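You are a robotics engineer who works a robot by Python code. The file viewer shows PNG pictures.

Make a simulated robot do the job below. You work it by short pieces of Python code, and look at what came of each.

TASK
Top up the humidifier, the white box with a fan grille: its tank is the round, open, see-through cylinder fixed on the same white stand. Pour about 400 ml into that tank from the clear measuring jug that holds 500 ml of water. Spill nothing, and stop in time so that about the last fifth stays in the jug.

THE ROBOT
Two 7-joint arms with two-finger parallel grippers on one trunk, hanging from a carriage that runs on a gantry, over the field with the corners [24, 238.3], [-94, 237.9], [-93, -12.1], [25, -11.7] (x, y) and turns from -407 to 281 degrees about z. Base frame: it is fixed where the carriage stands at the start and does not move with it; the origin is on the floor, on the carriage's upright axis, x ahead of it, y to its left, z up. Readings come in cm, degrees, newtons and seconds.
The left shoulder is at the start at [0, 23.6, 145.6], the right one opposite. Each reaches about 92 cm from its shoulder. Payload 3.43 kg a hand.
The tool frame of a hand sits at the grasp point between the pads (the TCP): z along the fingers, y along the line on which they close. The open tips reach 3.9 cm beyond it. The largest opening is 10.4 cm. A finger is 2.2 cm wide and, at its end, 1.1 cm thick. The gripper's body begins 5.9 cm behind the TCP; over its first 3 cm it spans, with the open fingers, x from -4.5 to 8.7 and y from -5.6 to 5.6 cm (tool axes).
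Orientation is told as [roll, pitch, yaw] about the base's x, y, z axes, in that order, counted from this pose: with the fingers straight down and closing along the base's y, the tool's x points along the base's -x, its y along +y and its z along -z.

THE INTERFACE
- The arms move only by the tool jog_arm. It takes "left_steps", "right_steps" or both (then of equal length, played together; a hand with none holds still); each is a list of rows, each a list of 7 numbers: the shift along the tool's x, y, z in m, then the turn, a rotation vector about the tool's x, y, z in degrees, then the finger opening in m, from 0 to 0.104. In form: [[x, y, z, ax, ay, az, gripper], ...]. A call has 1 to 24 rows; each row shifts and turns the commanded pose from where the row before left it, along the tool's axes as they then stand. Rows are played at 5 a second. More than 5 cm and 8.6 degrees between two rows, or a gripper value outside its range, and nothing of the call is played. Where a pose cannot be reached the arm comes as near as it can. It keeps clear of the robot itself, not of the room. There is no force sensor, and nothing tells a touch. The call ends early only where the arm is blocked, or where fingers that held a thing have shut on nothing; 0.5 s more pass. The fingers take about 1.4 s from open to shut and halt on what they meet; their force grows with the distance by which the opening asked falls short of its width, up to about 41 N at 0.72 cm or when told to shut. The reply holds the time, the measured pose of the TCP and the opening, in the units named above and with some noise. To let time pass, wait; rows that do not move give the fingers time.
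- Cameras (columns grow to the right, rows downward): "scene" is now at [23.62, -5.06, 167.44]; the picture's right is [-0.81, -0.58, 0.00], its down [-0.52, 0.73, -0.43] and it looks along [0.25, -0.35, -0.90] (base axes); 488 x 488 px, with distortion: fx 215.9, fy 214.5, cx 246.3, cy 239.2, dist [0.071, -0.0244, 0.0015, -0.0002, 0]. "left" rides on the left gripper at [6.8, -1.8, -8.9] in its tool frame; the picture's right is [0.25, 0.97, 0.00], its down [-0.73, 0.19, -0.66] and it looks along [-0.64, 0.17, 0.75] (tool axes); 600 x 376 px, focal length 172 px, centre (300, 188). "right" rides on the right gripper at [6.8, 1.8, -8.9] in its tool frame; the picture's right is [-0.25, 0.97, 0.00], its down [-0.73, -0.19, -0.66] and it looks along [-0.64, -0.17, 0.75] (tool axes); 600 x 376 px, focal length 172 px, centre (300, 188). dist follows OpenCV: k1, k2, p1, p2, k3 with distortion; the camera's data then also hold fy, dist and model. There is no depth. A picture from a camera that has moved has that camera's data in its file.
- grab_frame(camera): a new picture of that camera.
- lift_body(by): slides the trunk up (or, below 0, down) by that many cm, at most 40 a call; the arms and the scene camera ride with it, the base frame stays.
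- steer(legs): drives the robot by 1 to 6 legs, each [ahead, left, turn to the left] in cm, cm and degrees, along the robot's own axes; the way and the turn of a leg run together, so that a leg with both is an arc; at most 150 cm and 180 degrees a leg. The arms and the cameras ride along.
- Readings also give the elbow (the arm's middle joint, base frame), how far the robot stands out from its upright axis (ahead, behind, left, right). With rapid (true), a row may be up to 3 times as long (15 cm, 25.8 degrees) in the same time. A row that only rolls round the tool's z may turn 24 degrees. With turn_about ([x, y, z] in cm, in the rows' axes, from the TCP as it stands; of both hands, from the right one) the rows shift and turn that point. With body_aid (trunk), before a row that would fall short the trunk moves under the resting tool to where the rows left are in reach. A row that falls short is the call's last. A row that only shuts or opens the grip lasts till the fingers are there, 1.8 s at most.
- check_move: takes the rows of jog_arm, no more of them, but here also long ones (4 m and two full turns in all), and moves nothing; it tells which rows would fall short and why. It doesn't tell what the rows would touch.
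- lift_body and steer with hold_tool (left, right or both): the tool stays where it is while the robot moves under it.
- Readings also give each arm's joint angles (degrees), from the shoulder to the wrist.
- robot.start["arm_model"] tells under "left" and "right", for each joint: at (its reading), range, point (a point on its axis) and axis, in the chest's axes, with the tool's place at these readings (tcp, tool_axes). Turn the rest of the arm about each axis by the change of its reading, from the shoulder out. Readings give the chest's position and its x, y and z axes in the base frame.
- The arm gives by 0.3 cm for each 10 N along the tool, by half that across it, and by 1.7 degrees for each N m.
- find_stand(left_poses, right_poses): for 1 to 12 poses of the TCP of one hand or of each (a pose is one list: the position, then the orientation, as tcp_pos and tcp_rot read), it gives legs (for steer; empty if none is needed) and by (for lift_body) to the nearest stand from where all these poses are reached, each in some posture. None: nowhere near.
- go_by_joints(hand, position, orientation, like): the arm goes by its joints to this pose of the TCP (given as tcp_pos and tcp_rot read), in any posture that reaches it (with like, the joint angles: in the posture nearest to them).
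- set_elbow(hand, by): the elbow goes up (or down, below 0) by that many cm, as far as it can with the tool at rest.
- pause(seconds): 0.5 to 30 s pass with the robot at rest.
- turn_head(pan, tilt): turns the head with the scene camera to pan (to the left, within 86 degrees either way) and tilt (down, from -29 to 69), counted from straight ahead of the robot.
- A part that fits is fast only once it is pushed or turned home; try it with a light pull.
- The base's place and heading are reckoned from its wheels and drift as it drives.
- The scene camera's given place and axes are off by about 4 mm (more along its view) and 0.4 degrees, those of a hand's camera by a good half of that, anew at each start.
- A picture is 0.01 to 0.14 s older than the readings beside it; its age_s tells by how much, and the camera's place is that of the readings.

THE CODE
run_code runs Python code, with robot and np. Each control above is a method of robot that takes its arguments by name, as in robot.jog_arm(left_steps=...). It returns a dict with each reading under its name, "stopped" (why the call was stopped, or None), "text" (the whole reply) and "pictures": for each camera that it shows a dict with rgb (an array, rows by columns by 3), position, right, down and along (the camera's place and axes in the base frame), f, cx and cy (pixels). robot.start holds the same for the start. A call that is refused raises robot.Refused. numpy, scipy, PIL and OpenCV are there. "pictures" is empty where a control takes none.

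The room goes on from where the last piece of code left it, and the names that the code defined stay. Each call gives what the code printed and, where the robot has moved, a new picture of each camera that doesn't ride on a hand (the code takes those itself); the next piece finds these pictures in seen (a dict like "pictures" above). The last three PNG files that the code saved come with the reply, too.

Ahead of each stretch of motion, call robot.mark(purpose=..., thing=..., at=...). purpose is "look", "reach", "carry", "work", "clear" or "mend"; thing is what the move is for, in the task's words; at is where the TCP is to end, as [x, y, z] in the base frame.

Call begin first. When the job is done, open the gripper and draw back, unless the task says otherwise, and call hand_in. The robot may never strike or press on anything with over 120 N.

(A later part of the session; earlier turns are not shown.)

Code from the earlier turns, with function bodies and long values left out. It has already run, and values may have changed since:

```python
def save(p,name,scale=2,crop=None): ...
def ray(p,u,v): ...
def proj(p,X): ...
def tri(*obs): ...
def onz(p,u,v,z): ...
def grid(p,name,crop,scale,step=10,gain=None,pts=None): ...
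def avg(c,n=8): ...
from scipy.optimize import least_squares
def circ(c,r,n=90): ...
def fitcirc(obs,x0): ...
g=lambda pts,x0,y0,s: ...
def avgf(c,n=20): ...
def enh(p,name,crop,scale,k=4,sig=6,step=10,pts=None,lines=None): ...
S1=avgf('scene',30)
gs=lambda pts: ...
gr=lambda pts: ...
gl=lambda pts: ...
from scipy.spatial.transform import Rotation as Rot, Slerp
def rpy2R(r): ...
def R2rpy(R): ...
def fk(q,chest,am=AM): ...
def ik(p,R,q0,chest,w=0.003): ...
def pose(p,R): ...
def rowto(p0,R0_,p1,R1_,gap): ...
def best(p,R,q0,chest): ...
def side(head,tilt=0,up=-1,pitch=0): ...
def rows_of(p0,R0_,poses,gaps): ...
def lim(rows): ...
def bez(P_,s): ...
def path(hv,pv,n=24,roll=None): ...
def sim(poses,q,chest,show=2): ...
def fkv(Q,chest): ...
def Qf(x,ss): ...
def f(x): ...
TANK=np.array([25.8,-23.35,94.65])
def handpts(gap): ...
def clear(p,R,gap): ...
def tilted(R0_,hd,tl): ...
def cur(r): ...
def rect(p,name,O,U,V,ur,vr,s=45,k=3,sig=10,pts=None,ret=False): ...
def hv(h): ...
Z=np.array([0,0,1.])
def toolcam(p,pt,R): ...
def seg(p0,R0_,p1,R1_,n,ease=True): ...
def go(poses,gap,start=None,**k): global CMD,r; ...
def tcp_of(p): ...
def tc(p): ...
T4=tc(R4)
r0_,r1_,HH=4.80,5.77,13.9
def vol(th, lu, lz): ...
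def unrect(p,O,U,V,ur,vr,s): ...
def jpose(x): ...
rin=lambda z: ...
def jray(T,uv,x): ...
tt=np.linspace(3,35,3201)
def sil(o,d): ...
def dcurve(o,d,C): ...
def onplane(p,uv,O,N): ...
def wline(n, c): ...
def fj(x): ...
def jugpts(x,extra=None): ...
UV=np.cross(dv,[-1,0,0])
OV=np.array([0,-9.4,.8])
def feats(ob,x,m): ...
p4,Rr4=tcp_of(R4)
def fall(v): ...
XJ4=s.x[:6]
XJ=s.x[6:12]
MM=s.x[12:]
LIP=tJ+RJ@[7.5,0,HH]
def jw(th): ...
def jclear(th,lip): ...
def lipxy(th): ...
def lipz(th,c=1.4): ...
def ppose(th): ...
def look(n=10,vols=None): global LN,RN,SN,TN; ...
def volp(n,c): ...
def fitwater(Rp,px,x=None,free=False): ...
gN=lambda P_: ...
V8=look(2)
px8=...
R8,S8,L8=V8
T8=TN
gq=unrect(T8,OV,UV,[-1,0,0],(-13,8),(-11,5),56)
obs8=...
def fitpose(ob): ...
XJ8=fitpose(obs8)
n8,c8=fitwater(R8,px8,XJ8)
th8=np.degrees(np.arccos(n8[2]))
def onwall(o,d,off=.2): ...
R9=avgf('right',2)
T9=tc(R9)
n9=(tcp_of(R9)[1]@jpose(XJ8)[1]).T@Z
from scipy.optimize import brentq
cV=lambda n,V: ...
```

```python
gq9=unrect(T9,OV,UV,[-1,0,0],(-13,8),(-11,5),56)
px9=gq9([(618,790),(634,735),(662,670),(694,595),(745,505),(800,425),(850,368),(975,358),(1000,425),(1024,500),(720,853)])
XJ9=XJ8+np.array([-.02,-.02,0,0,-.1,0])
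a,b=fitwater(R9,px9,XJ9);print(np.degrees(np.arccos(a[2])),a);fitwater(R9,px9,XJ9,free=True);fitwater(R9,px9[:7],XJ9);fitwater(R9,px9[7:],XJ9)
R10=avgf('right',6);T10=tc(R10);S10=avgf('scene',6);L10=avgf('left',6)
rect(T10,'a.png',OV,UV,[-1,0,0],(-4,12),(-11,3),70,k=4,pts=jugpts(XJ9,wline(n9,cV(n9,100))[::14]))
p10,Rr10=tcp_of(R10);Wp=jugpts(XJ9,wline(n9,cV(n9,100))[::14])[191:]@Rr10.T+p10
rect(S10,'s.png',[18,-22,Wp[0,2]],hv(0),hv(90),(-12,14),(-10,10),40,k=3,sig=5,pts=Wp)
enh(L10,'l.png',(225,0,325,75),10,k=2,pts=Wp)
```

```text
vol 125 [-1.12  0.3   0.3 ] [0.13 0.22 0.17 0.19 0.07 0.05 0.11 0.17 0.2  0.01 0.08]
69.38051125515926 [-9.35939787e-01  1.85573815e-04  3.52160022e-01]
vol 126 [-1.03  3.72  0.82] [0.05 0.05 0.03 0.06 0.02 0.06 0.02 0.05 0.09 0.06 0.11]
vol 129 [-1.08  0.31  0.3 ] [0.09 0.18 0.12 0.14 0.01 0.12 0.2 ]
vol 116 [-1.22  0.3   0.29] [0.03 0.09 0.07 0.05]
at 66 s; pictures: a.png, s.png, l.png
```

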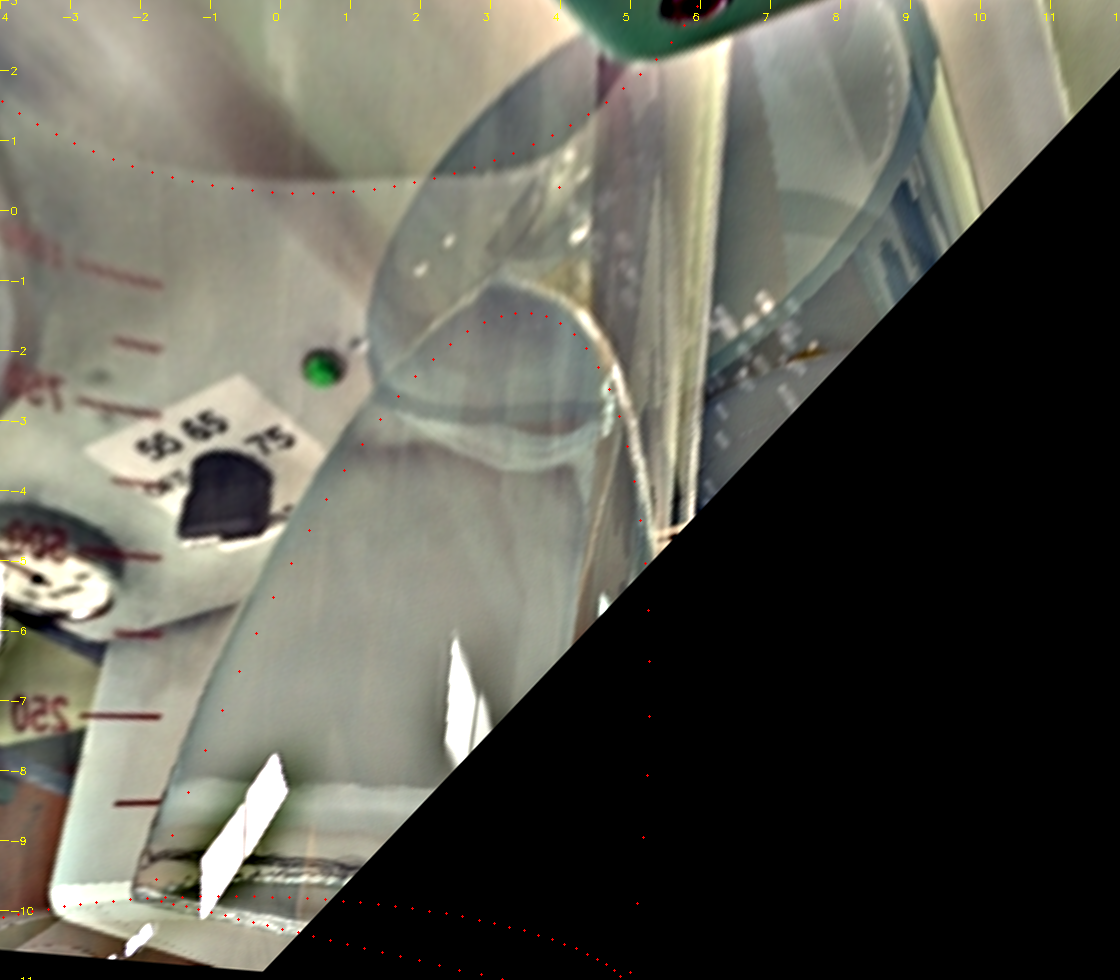

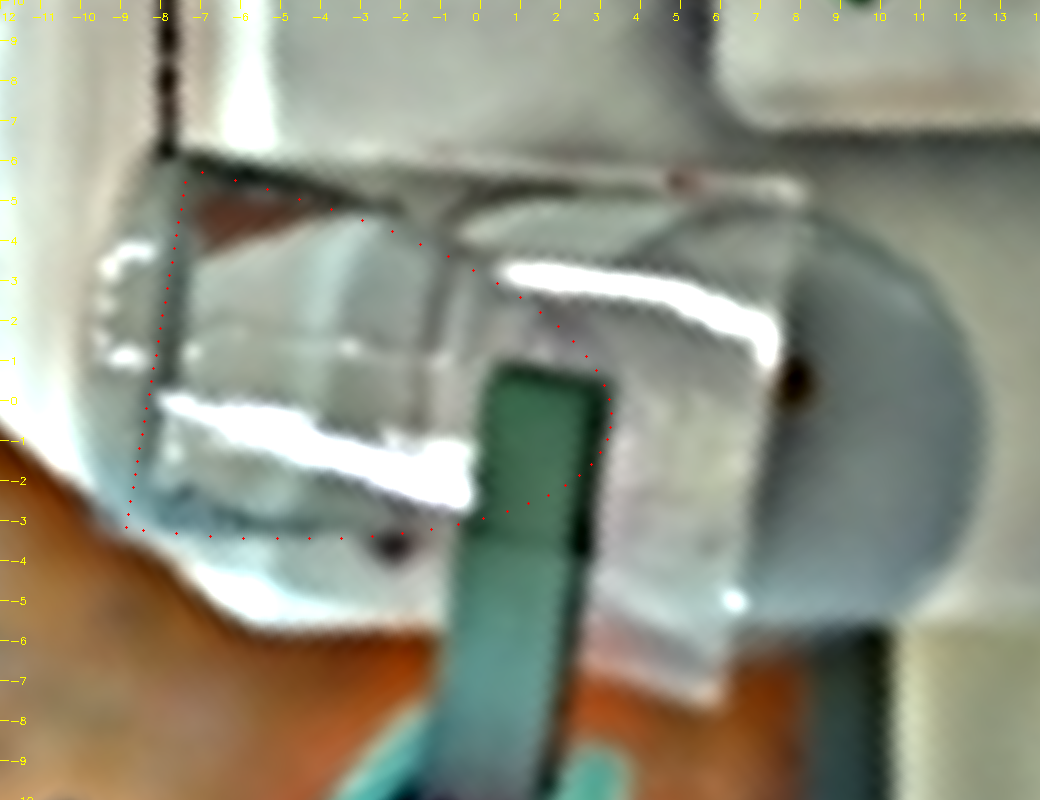

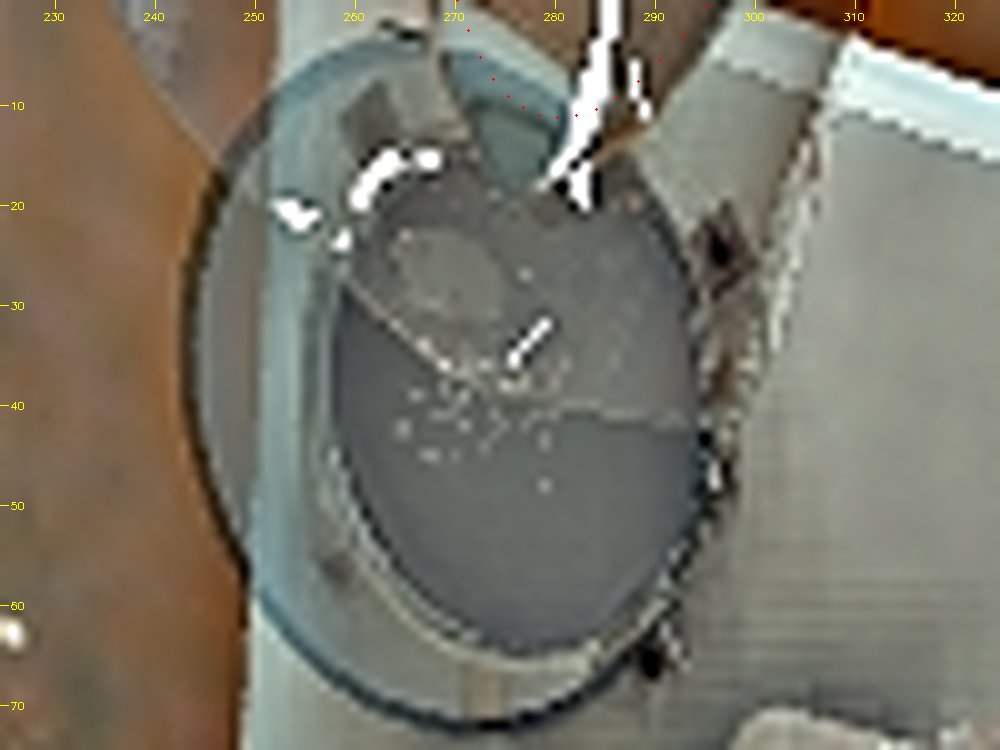

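```python
gq10=unrect(T10,OV,UV,[-1,0,0],(-4,12),(-11,3),70)
px10=gq10([(148,845),(178,760),(205,690),(245,600),(300,495),(345,425),(440,322),(500,281),(560,298),(590,325),(625,400),(652,520),(280,928)])
a,b=fitwater(R10,px10,XJ9);a2,b2=fitwater(R10,px10,XJ9,free=True)
Vn=(volp(a,b)+volp(a2,b2))/2
lz=11.8;lu=(a[2]*lz-cV(a,Vn))/np.hypot(*a[:2]);dth=brentq(lambda t:vol(t,lu,lz)-101,60,80)-np.degrees(np.arccos(a[2]));print(Vn,lu,dth)
THF=70.2+float(np.clip(dth,0,2.2))
go([ppose(t) for t in np.linspace(70.2,THF,4)[1:]],0)
r=robot.pause(seconds=4)
R11=avgf('right',2);T11=tc(R11);L11=avgf('left',1)
n11=(tcp_of(R11)[1]@jpose(XJ9)[1]).T@Z;print(np.degrees(np.arccos(n11[2])))
rect(T11,'a.png',OV,UV,[-1,0,0],(-4,12),(-11,3),70,k=4,pts=jugpts(XJ9,wline(n11,cV(n11,100))[::14]))
enh(L11,'l.png',(225,0,325,75),10,k=2)
```

```text
vol 118 [-1.2  0.3  0.3] [0.12 0.16 0.18 0.18 0.16 0.11 0.07 0.04 0.23 0.16 0.08 0.03 0.07]
vol 119 [-1.15  4.49  0.43] [0.04 0.01 0.02 0.03 0.03 0.02 0.08 0.06 0.05 0.01 0.02 0.08 0.09]
118.78356996513958 5.7111087626808414 1.6151375396215002
{'t': 69.7, 'stopped': None, 'right_tcp_pos': [15.88, -22.94, 111.28], 'right_finger_gap': 0.98, 'right_joint angles': [14.2, -17.2, 30.3, 75.3, -127.2, 118.3, 117.7], 'chest position': [-26.08, -10.57, 145.27]}
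 aim [ 15.72 -23.08 111.24] rot err [ 0.13 -0.03  0.21]
71.19818914289776
at 75 s; pictures: scene, a.png, l.png
```

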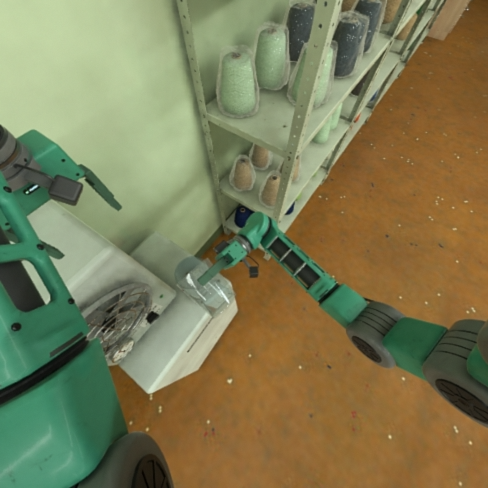

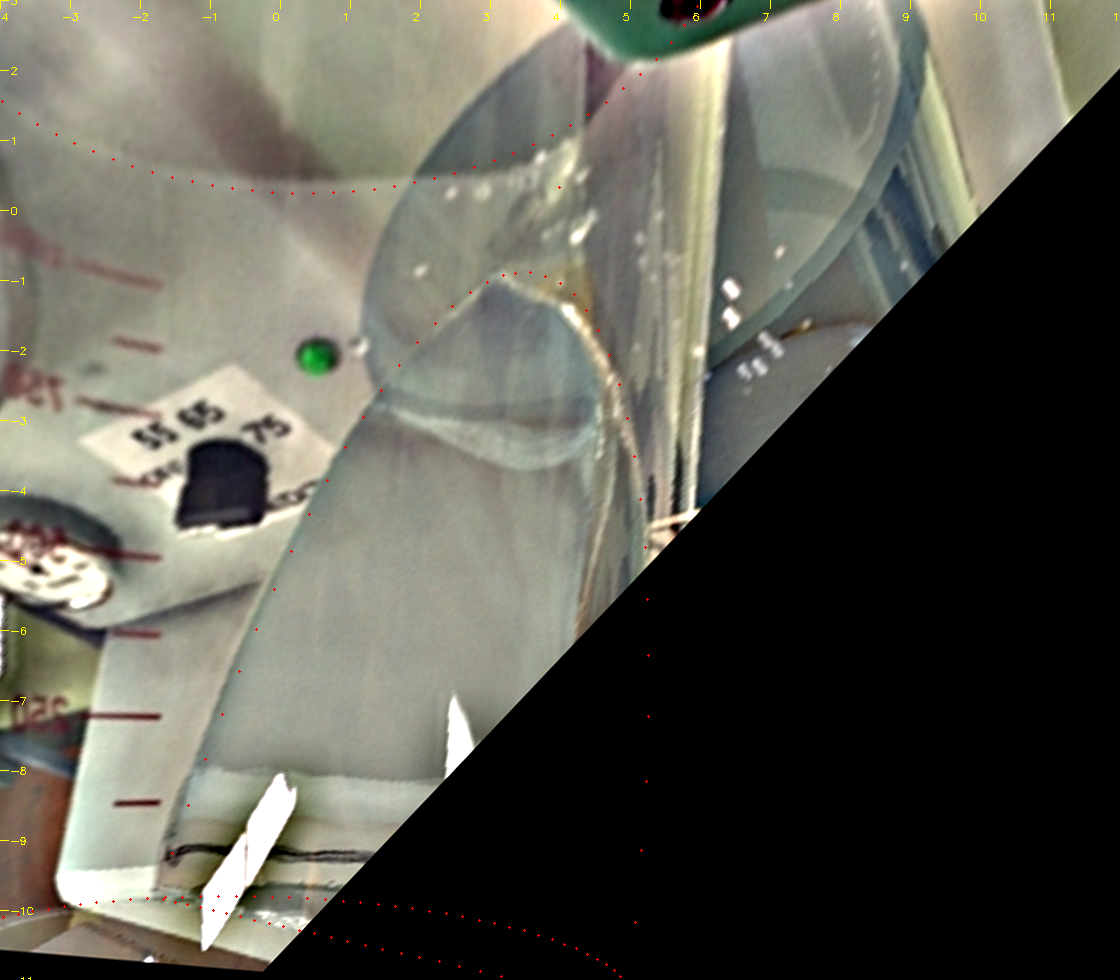

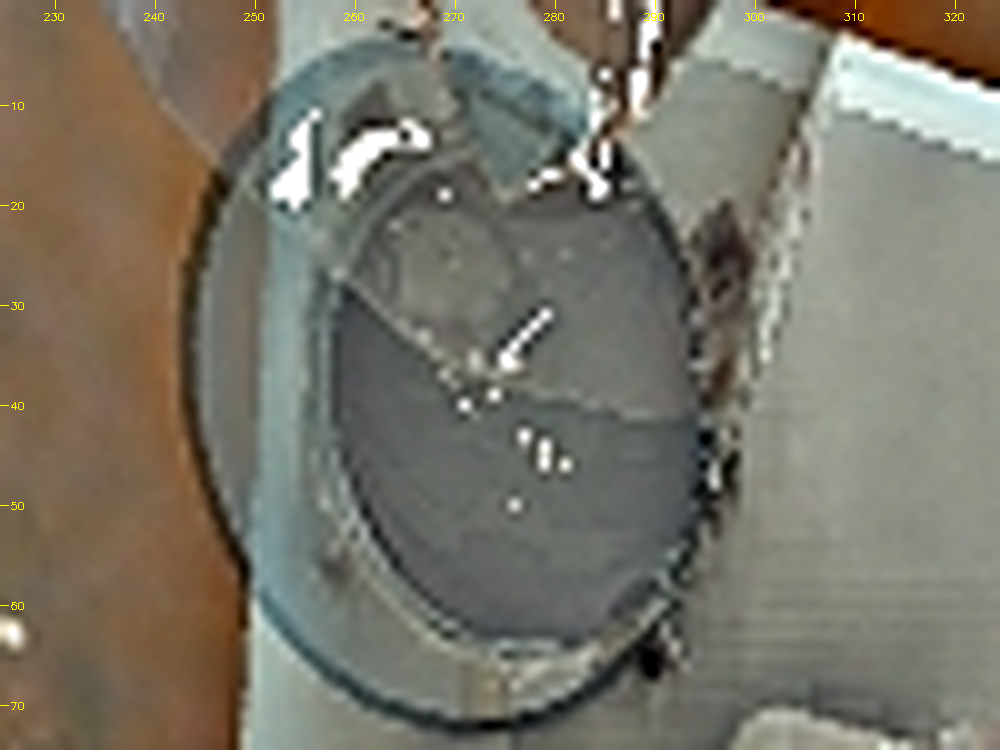

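```python
robot.mark(purpose='work',thing='measuring jug, tip back upright',at=[10.6,-24.6,108.2])
s_=np.arange(1,21)/20;ths=THF+(3-THF)*((1-np.cos(np.pi*s_))/2*.7+.3*s_)
ps=[ppose(t) for t in ths]
print(min(jclear(t,(R@LIP+p)) for t,(p,R) in zip(ths,ps)))
go(ps,0)
R12=avgf('right',6);T12=tc(R12);L12=avgf('left',2)
n12=(tcp_of(R12)[1]@jpose(XJ9)[1]).T@Z;print(np.degrees(np.arccos(n12[2])),tcp_of(R12)[0])
g12=rect(T12,'a.png',OV,UV,[-1,0,0],(-13,8),(-11,5),56,k=4,pts=jugpts(XJ9,wline(n12,cV(n12,100))[::14]))
save(L12,'l.png')
```

```text
1.359226848896368
{'t': 80.4, 'stopped': None, 'right_tcp_pos': [10.66, -24.48, 108.19], 'right_finger_gap': 0.98, 'right_joint angles': [18.3, -19.9, 23.1, 83.5, -136.9, 128.4, 40.8], 'chest position': [-26.08, -10.58, 145.27]}
 aim [ 10.57 -24.56 108.08] rot err [-0.37  0.27  0.1 ]
2.3329407256132595 [ 10.54674615 -24.60276805 108.25007958]
at 80 s; pictures: scene, a.png, l.png
```

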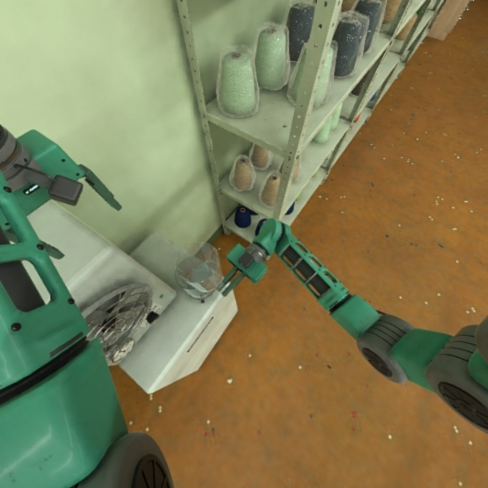

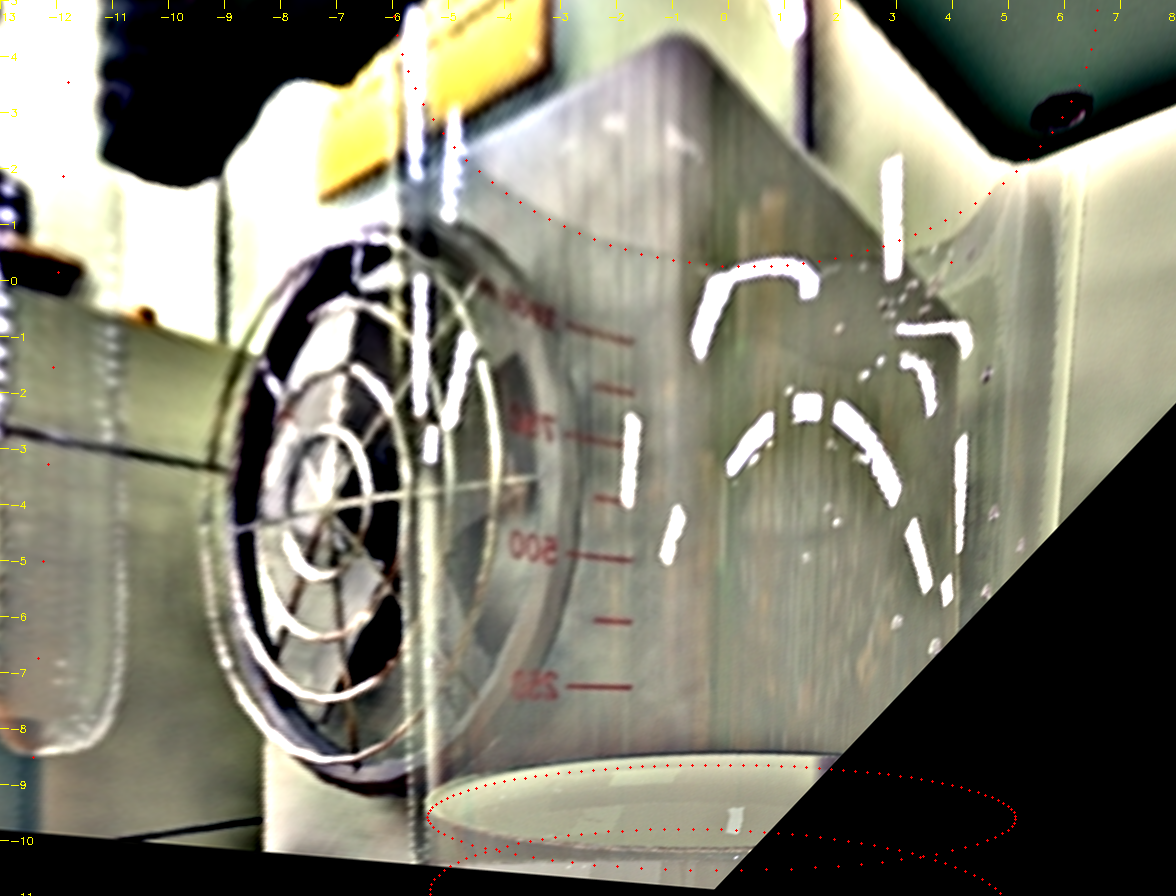

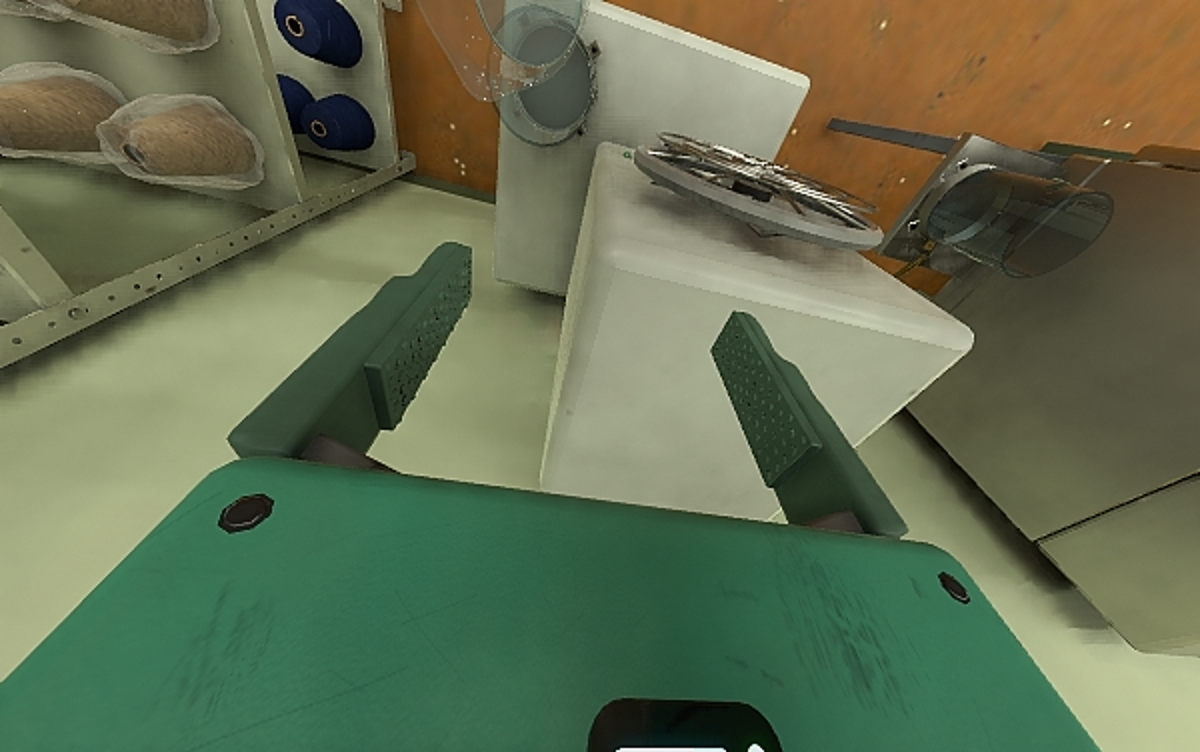

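```python
robot.mark(purpose='carry',thing='measuring jug',at=[36.9,-24.3,88.4])
r=robot.steer(legs=[[26,0,0]]);print(r['text'])
R13=avgf('right',6);T13=tc(R13);S13=avgf('scene',6);p13,Rr13=tcp_of(R13);print(p13)
n13=(Rr13@jpose(XJ9)[1]).T@Z
rect(T13,'a.png',OV,UV,[-1,0,0],(-13,8),(-11,5),56,k=4,pts=jugpts(XJ9,wline(n13,cV(n13,100))[::14]))
enh(S13,'s.png',(175,230,305,350),8,k=2,pts=np.r_[circ(TANK,6.03)])
```

```text
t: 82.5
left_tcp_pos: [57.0, -15.9, 137.08]
left_tcp_rot: [0.0, 0.0, -0.5]
left_finger_gap: 10.39
left_joint angles: [-26.4, 57.7, 45.8, 14.6, 105.7, 164.0, 132.1]
left_elbow: [25.9, -0.21, 144.24]
right_tcp_pos: [36.82, -24.83, 108.05]
right_tcp_rot: [16.5, -89.9, 67.0]
right_finger_gap: 0.98
right_joint angles: [18.2, -19.8, 23.1, 83.4, -136.8, 128.2, 40.8]
right_elbow: [-0.85, -34.02, 114.08]
trunk travel left (down, up): [-46.6, 17.4]
robot x, y, heading: [0.1, -11.0, -0.6]
stands out: [63.2, 13.2, 33.1, 40.9]
chest position: [0.09, -10.71, 145.22]
chest axes: [[1.0, -0.0096, 0.0], [0.0096, 1.0, 0.0], [0.0, 0.0, 1.0]]
head pan, tilt: [-54.4, 64.3]
[ 36.87233354 -24.77257252 108.10877147]
at 82 s; pictures: scene, a.png, s.png
```

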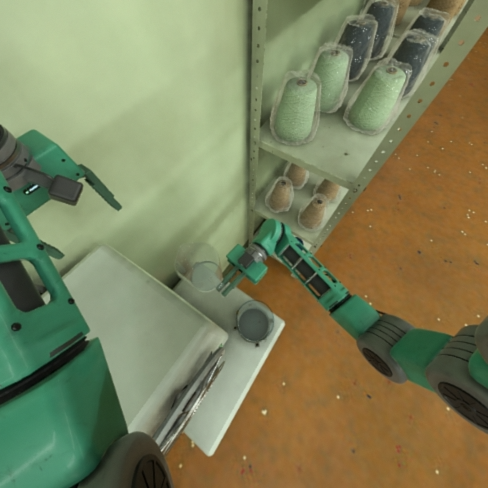

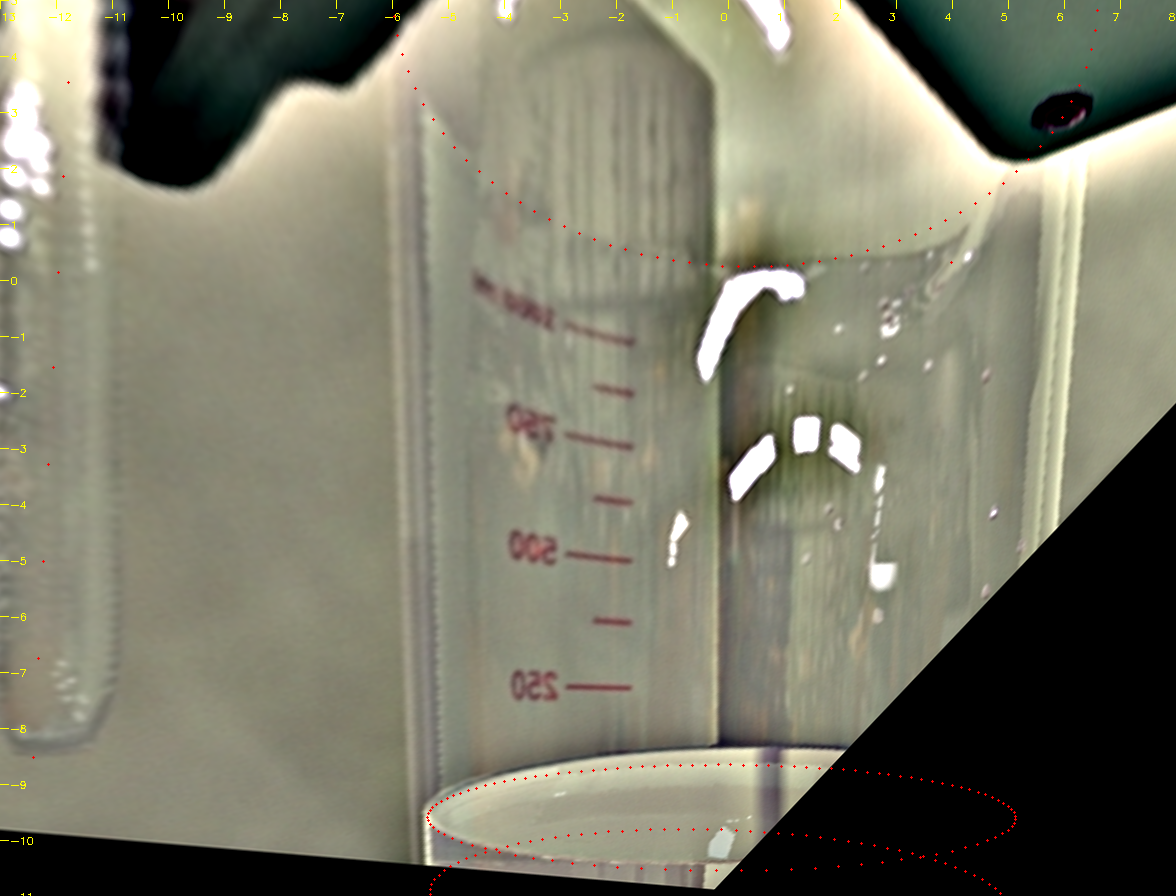

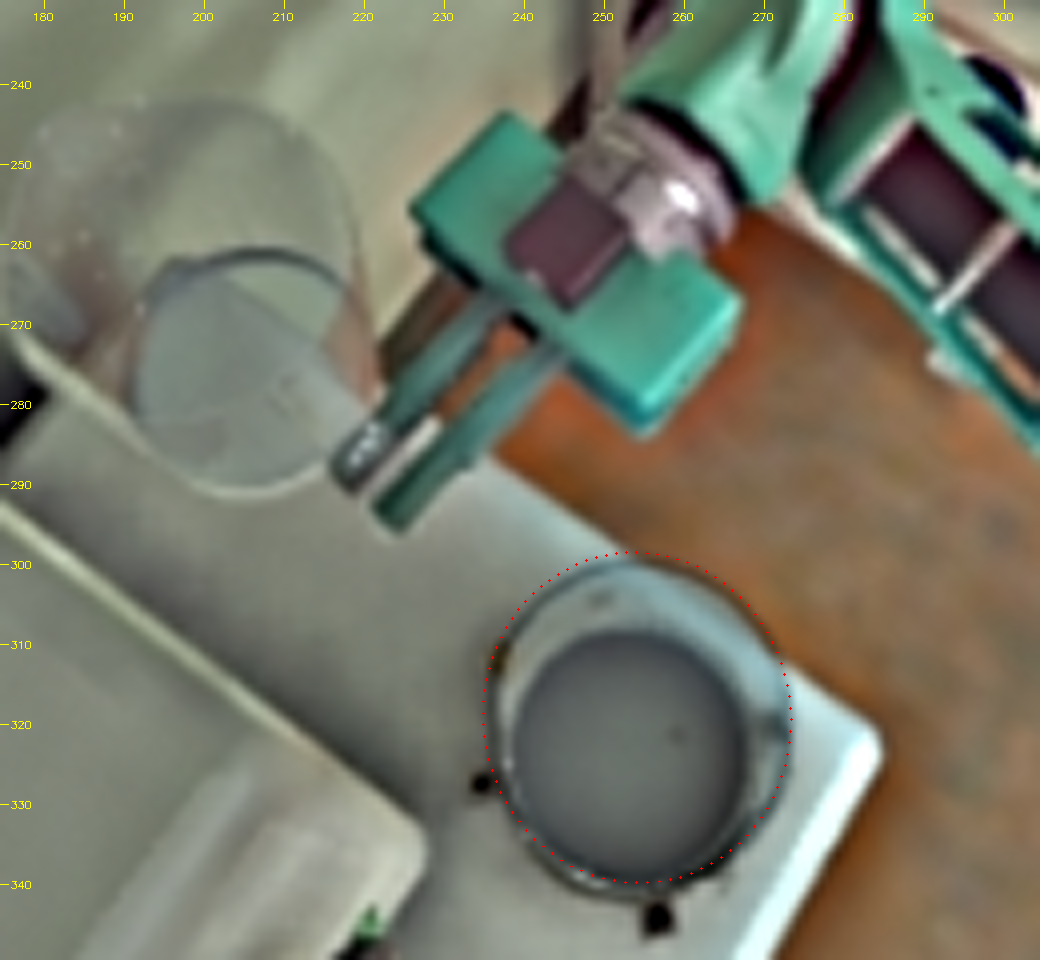

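```python
XJn=np.array([10.66,-9.07,.8,.15,2.6,-3.3]);tn,Rn_=jpose(XJn);t4,Rj4=jpose(XJ4)
Ow=Rr4@t4+p4;Rw=Rot.from_euler('z',7.7,degrees=True).as_matrix()@Rr4@Rj4
Rset=Rw@Rn_.T;pset=Ow+[0.1,0,-0.12]-Rset@tn
print(Ow,pset,Rset.round(3))
CMD=(p13,Rr13)
s_=np.array([.04,.14,.28,.43,.58,.71,.82,.9,.95,.975,.99,1]);sl=Slerp([0,1],Rot.from_matrix([Rr13,Rset]))
ps=[(p13+(pset-p13)*s,sl(s).as_matrix()) for s in s_]
cl=np.min([clear(p,R,1) for p,R in ps],0);print(cl)
if cl.min()>.9:
    go(ps,0)
    R14=avgf('right',6);T14=tc(R14);print(tcp_of(R14)[0])
    n14=(tcp_of(R14)[1]@Rn_).T@Z
    rect(T14,'a.png',OV,UV,[-1,0,0],(-13,8),(-11,5),56,k=4,pts=jugpts(XJn,wline(n14,cV(n14,100))[::14]));save(R14,'r.png')
```

```text
[ 46.26602474 -23.9473979   78.05831174] [ 36.87653645 -23.60870578  88.25215678] [[ 0.037 -0.993  0.114]
 [-0.01   0.114  0.993]
 [-0.999 -0.038 -0.005]]
[ 1.19808691  0.95300561  4.24173484 22.79535053]
{'t': 85.1, 'stopped': None, 'right_tcp_pos': [37.01, -23.54, 88.44], 'right_finger_gap': 0.98, 'right_joint angles': [16.5, 6.2, 3.8, 43.4, -138.4, 121.8, 8.3], 'chest position': [0.14, -10.71, 145.23]}
 aim [ 36.88 -23.61  88.25] rot err [ 0.07 -0.22 -0.53]
[ 37.08354086 -23.67085245  88.33913124]
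at 85 s; pictures: scene, a.png, r.png
```

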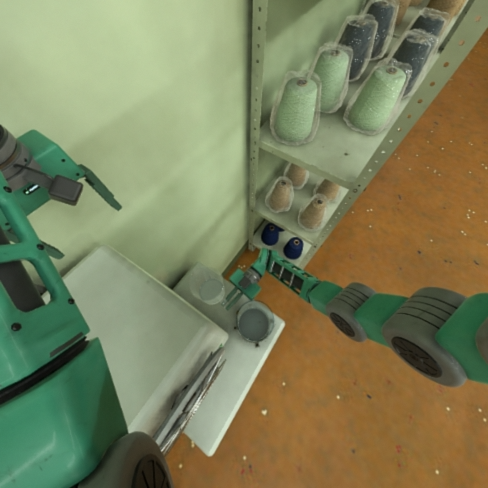

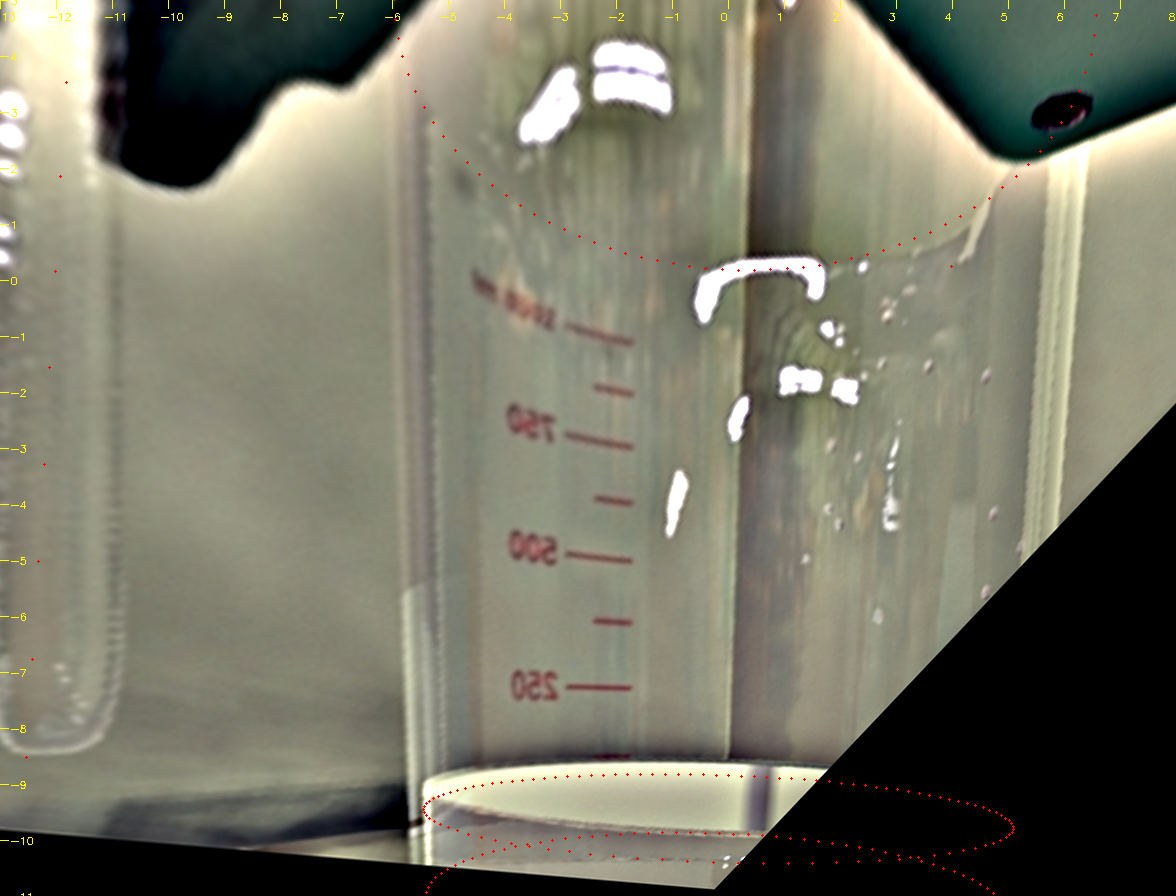

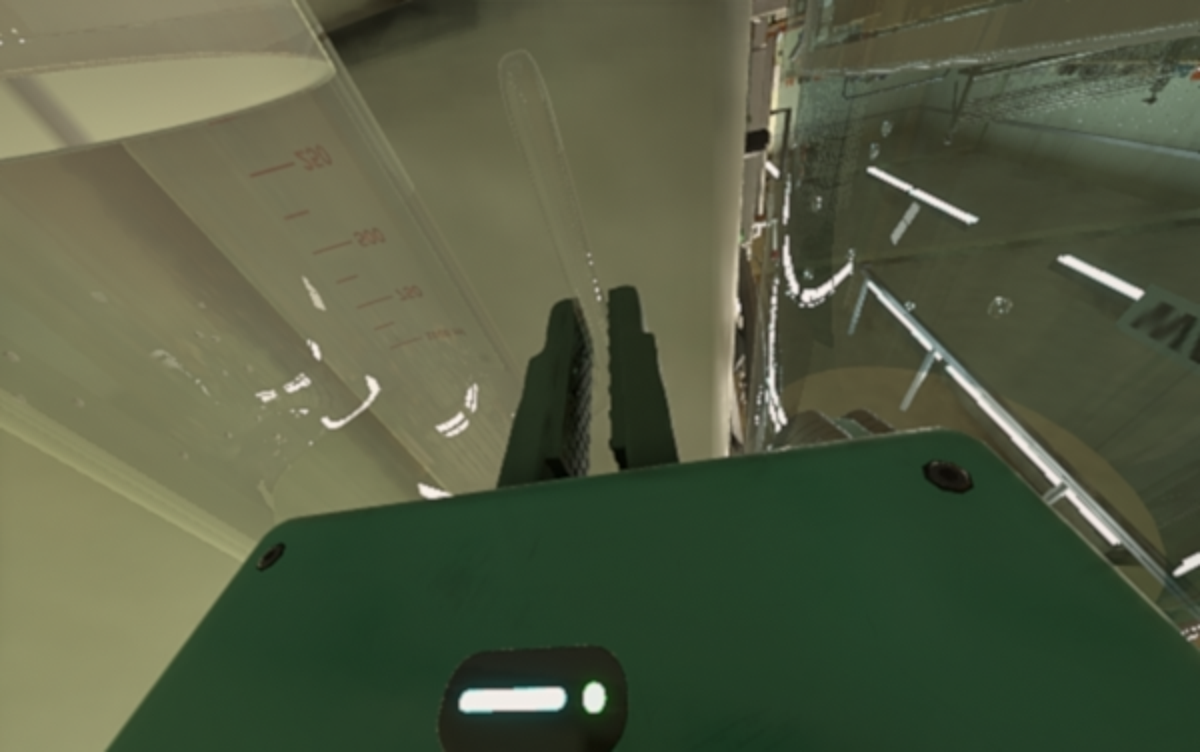

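```python
r=robot.pause(seconds=3)
R15=avgf('right',12);T15=tc(R15);print(tcp_of(R15)[0])
n15=(tcp_of(R15)[1]@Rn_).T@Z
g15=rect(T15,'a.png',OV,UV,[-1,0,0],(-7,3),(-11,-6),110,k=3,pts=jugpts(XJn,wline(n15,cV(n15,100))[::10]))
p4n=(Rr4@jpose(XJ4)[1]).T@Z
rect(T4,'b.png',OV,UV,[-1,0,0],(-7,3),(-6,-1),110,k=3,pts=jugpts(XJ4,wline(p4n,cV(p4n,500))[::10]))
d=TANK-R15['position'];d[2]=0;print(np.linalg.norm(d),R15['position']);d/=np.linalg.norm(d)
rect(R15,'c.png',[TANK[0],TANK[1],78],np.cross(d,Z),Z,(-8,8),(-1,9),65,k=2)
```

```text
[ 37.07586372 -23.66000147  88.3382133 ]
12.566164888302238 [ 34.58 -32.34  81.48]
at 88 s; pictures: scene, a.png, b.png, c.png
```

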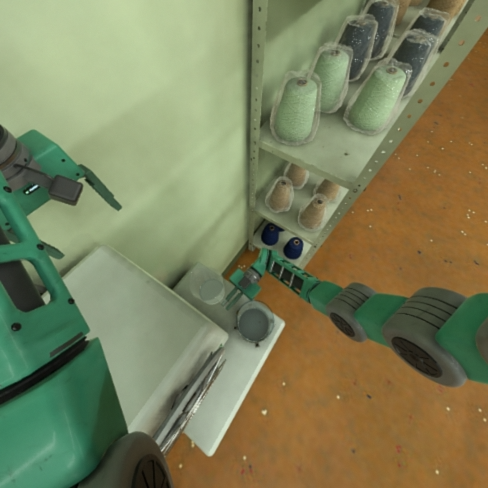

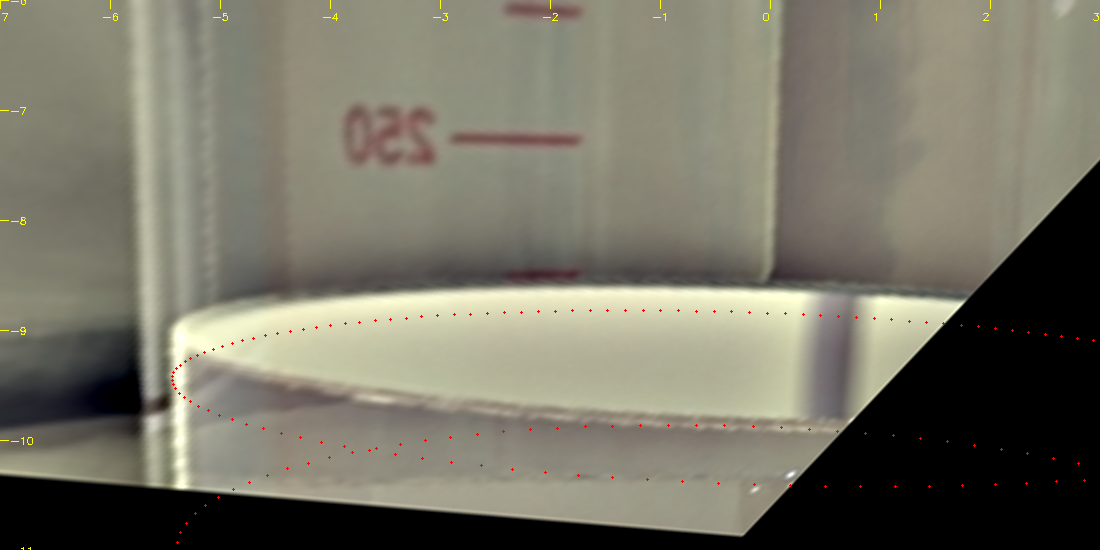

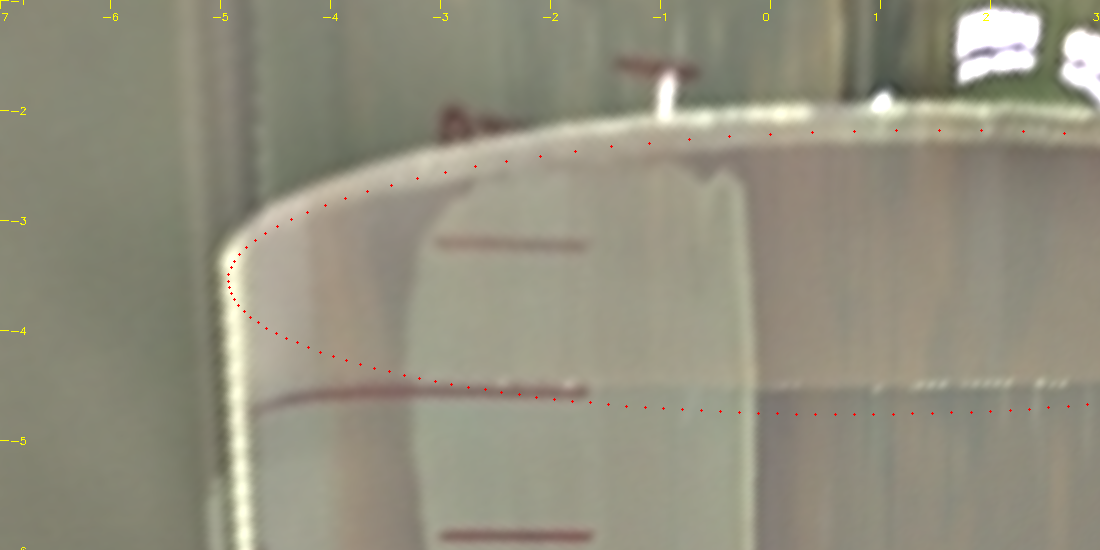

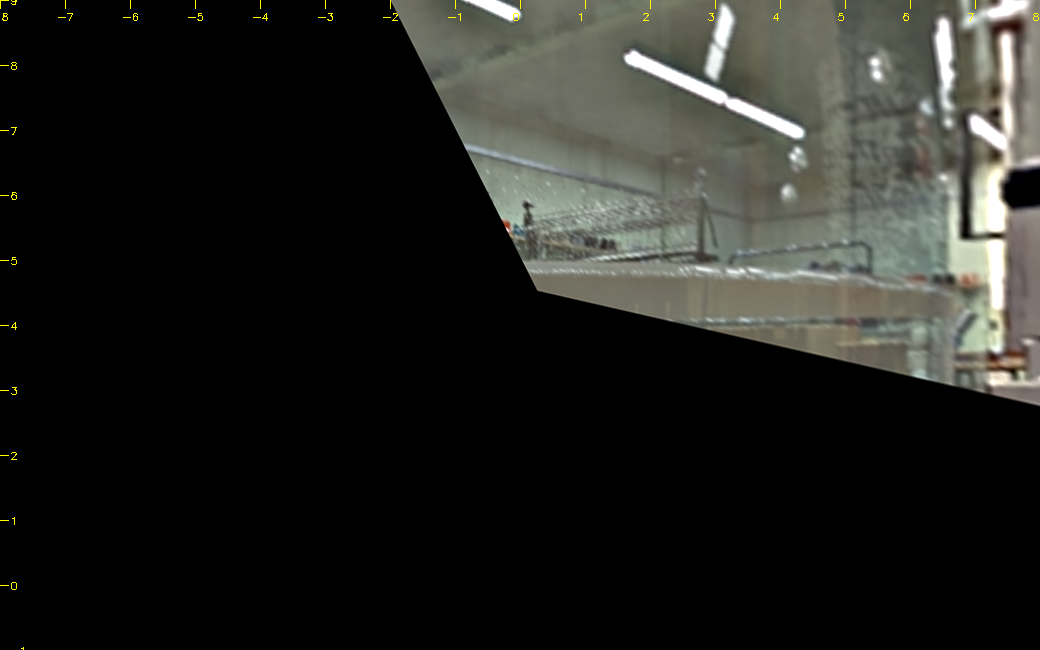

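```python
robot.mark(purpose='clear',thing='measuring jug',at=[35.5,-39.5,90.5])
pa=pset-4.0*Rset[:,2];Rend=side(66);pend=np.array([35.5,-39.5,90.5])
sl=Slerp([0,1],Rot.from_matrix([Rset,Rend]))
ps=[(pset,Rset)]*2+[(pset-d_*Rset[:,2],Rset) for d_ in (.7,2.1,4.0)]+[(pa+(pend-pa)*s,sl(s).as_matrix()) for s in (.2,.42,.63,.8,.93,1)]
gaps=[.028]*7+[.035,.05,.065,.08]
cl=np.min([clear(p,R,g_*100) for (p,R),g_ in zip(ps,gaps)],0);print(cl)
if cl.min()>.9 and go(ps,gaps):
    R16=avgf('right',12);S16=avgf('scene',8)
    save(R16,'r.png')
    enh(S16,'s.png',(165,230,305,370),7,k=2)
    Jn=np.array([46.55,-24.0,78]);d=Jn-R16['position'];d[2]=0;print(np.linalg.norm(d),R16['position']);d/=np.linalg.norm(d)
    rect(R16,'a.png',[36,-23.6,78],hv(0),Z,(-19,19),(-3,20),30,k=3)
```

```text
[1.19808691 0.95300561 4.13949585 8.44868873]
{'t': 91.5, 'stopped': None, 'right_tcp_pos': [35.67, -39.51, 90.74], 'right_finger_gap': 8.02, 'right_joint angles': [41.9, 1.6, 7.0, 49.4, -149.7, 134.2, 6.8], 'chest position': [0.14, -10.7, 145.22]}
 aim [ 35.5 -39.5  90.5] rot err [-0.1  -0.2   0.02]
27.951903334120203 [ 30.38 -46.8   83.76]
at 91 s; pictures: scene, r.png, s.png, a.png
```

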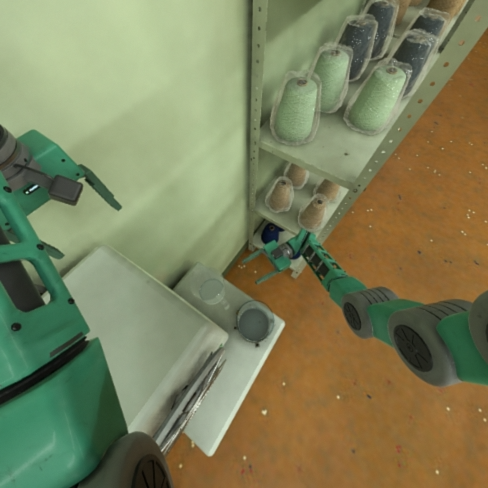

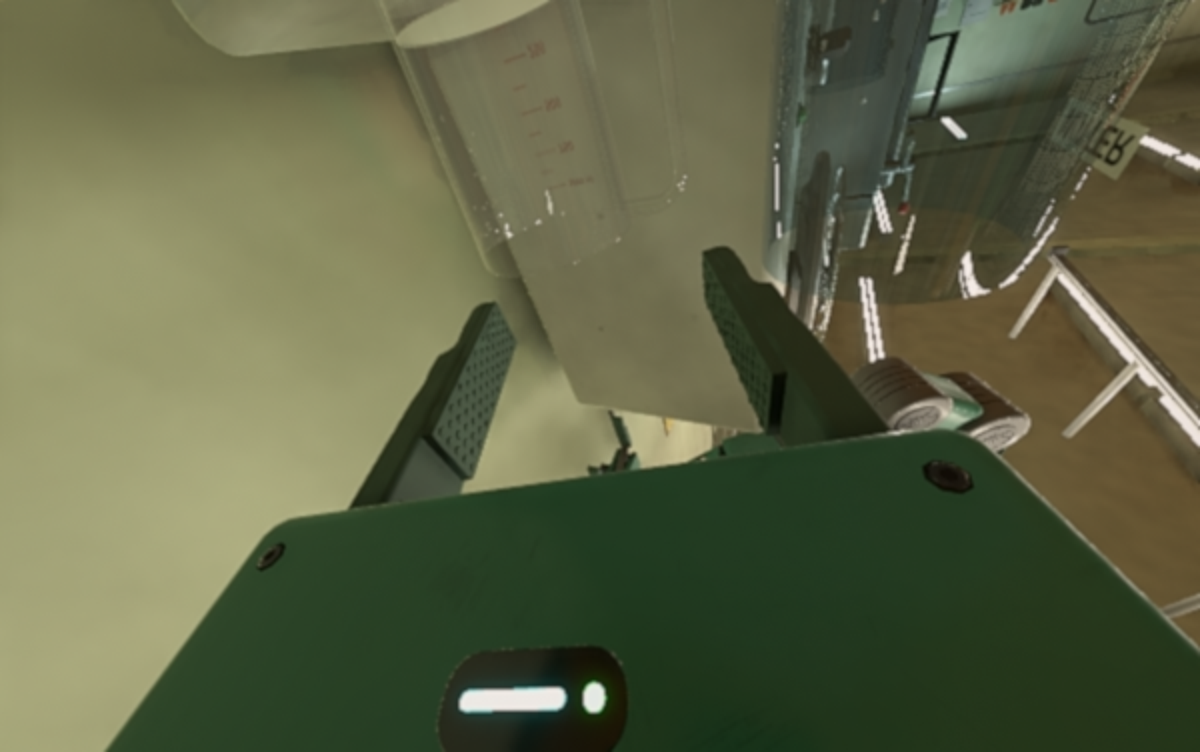

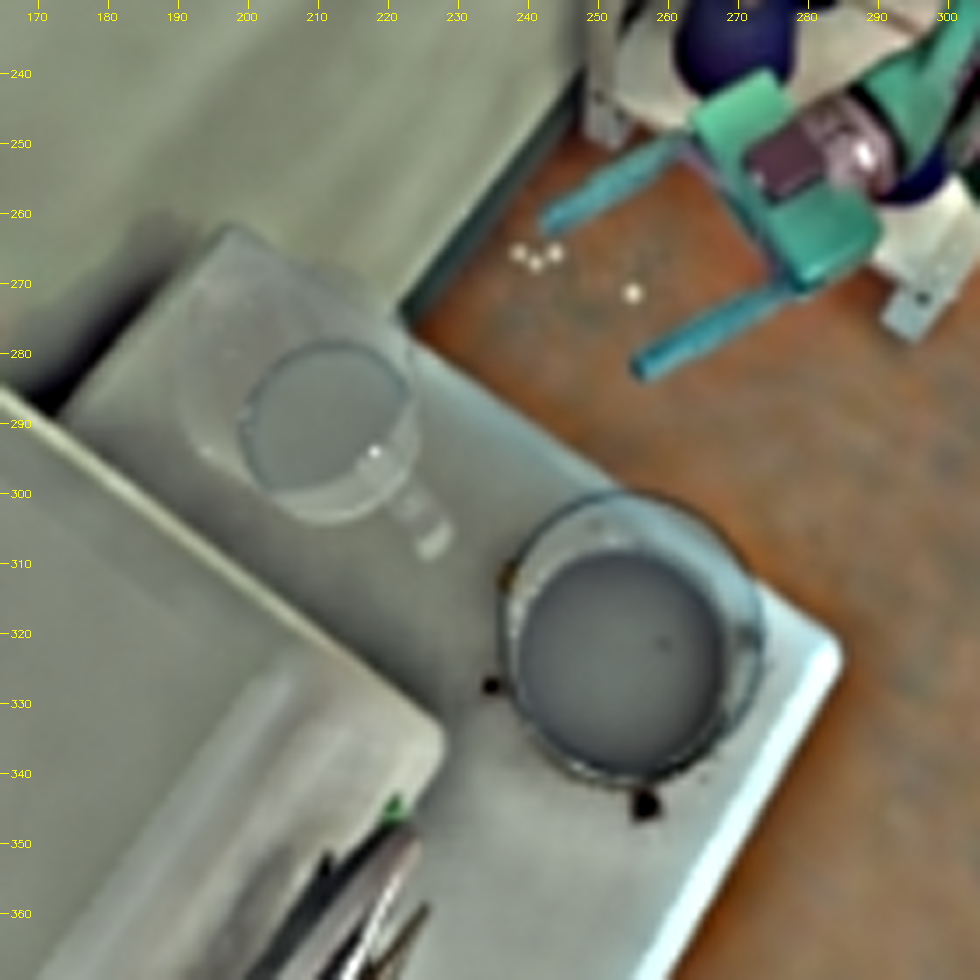

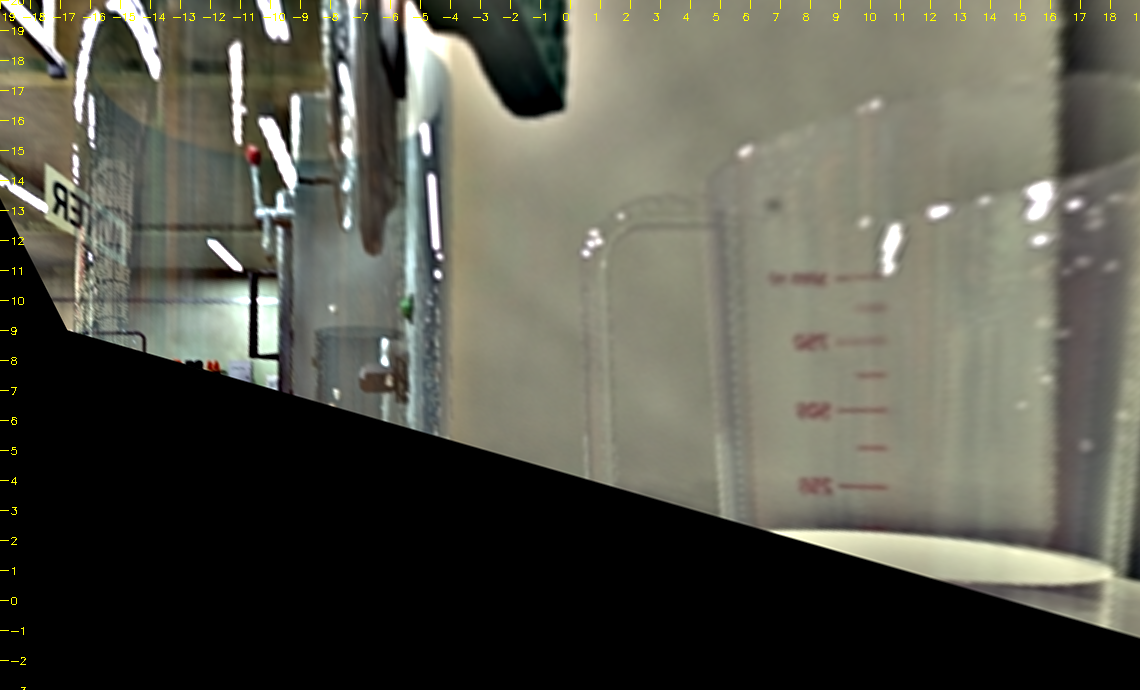

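```python
S17=avgf('scene',25)
rect(S1,'a.png',[25,-23,78],hv(0),hv(90),(-13,13),(-11,13),30,k=3,sig=5)
rect(S17,'b.png',[25,-23,78],hv(0),hv(90),(-13,13),(-11,13),30,k=3,sig=5)
```

```text
at 91 s; pictures: a.png, b.png
```

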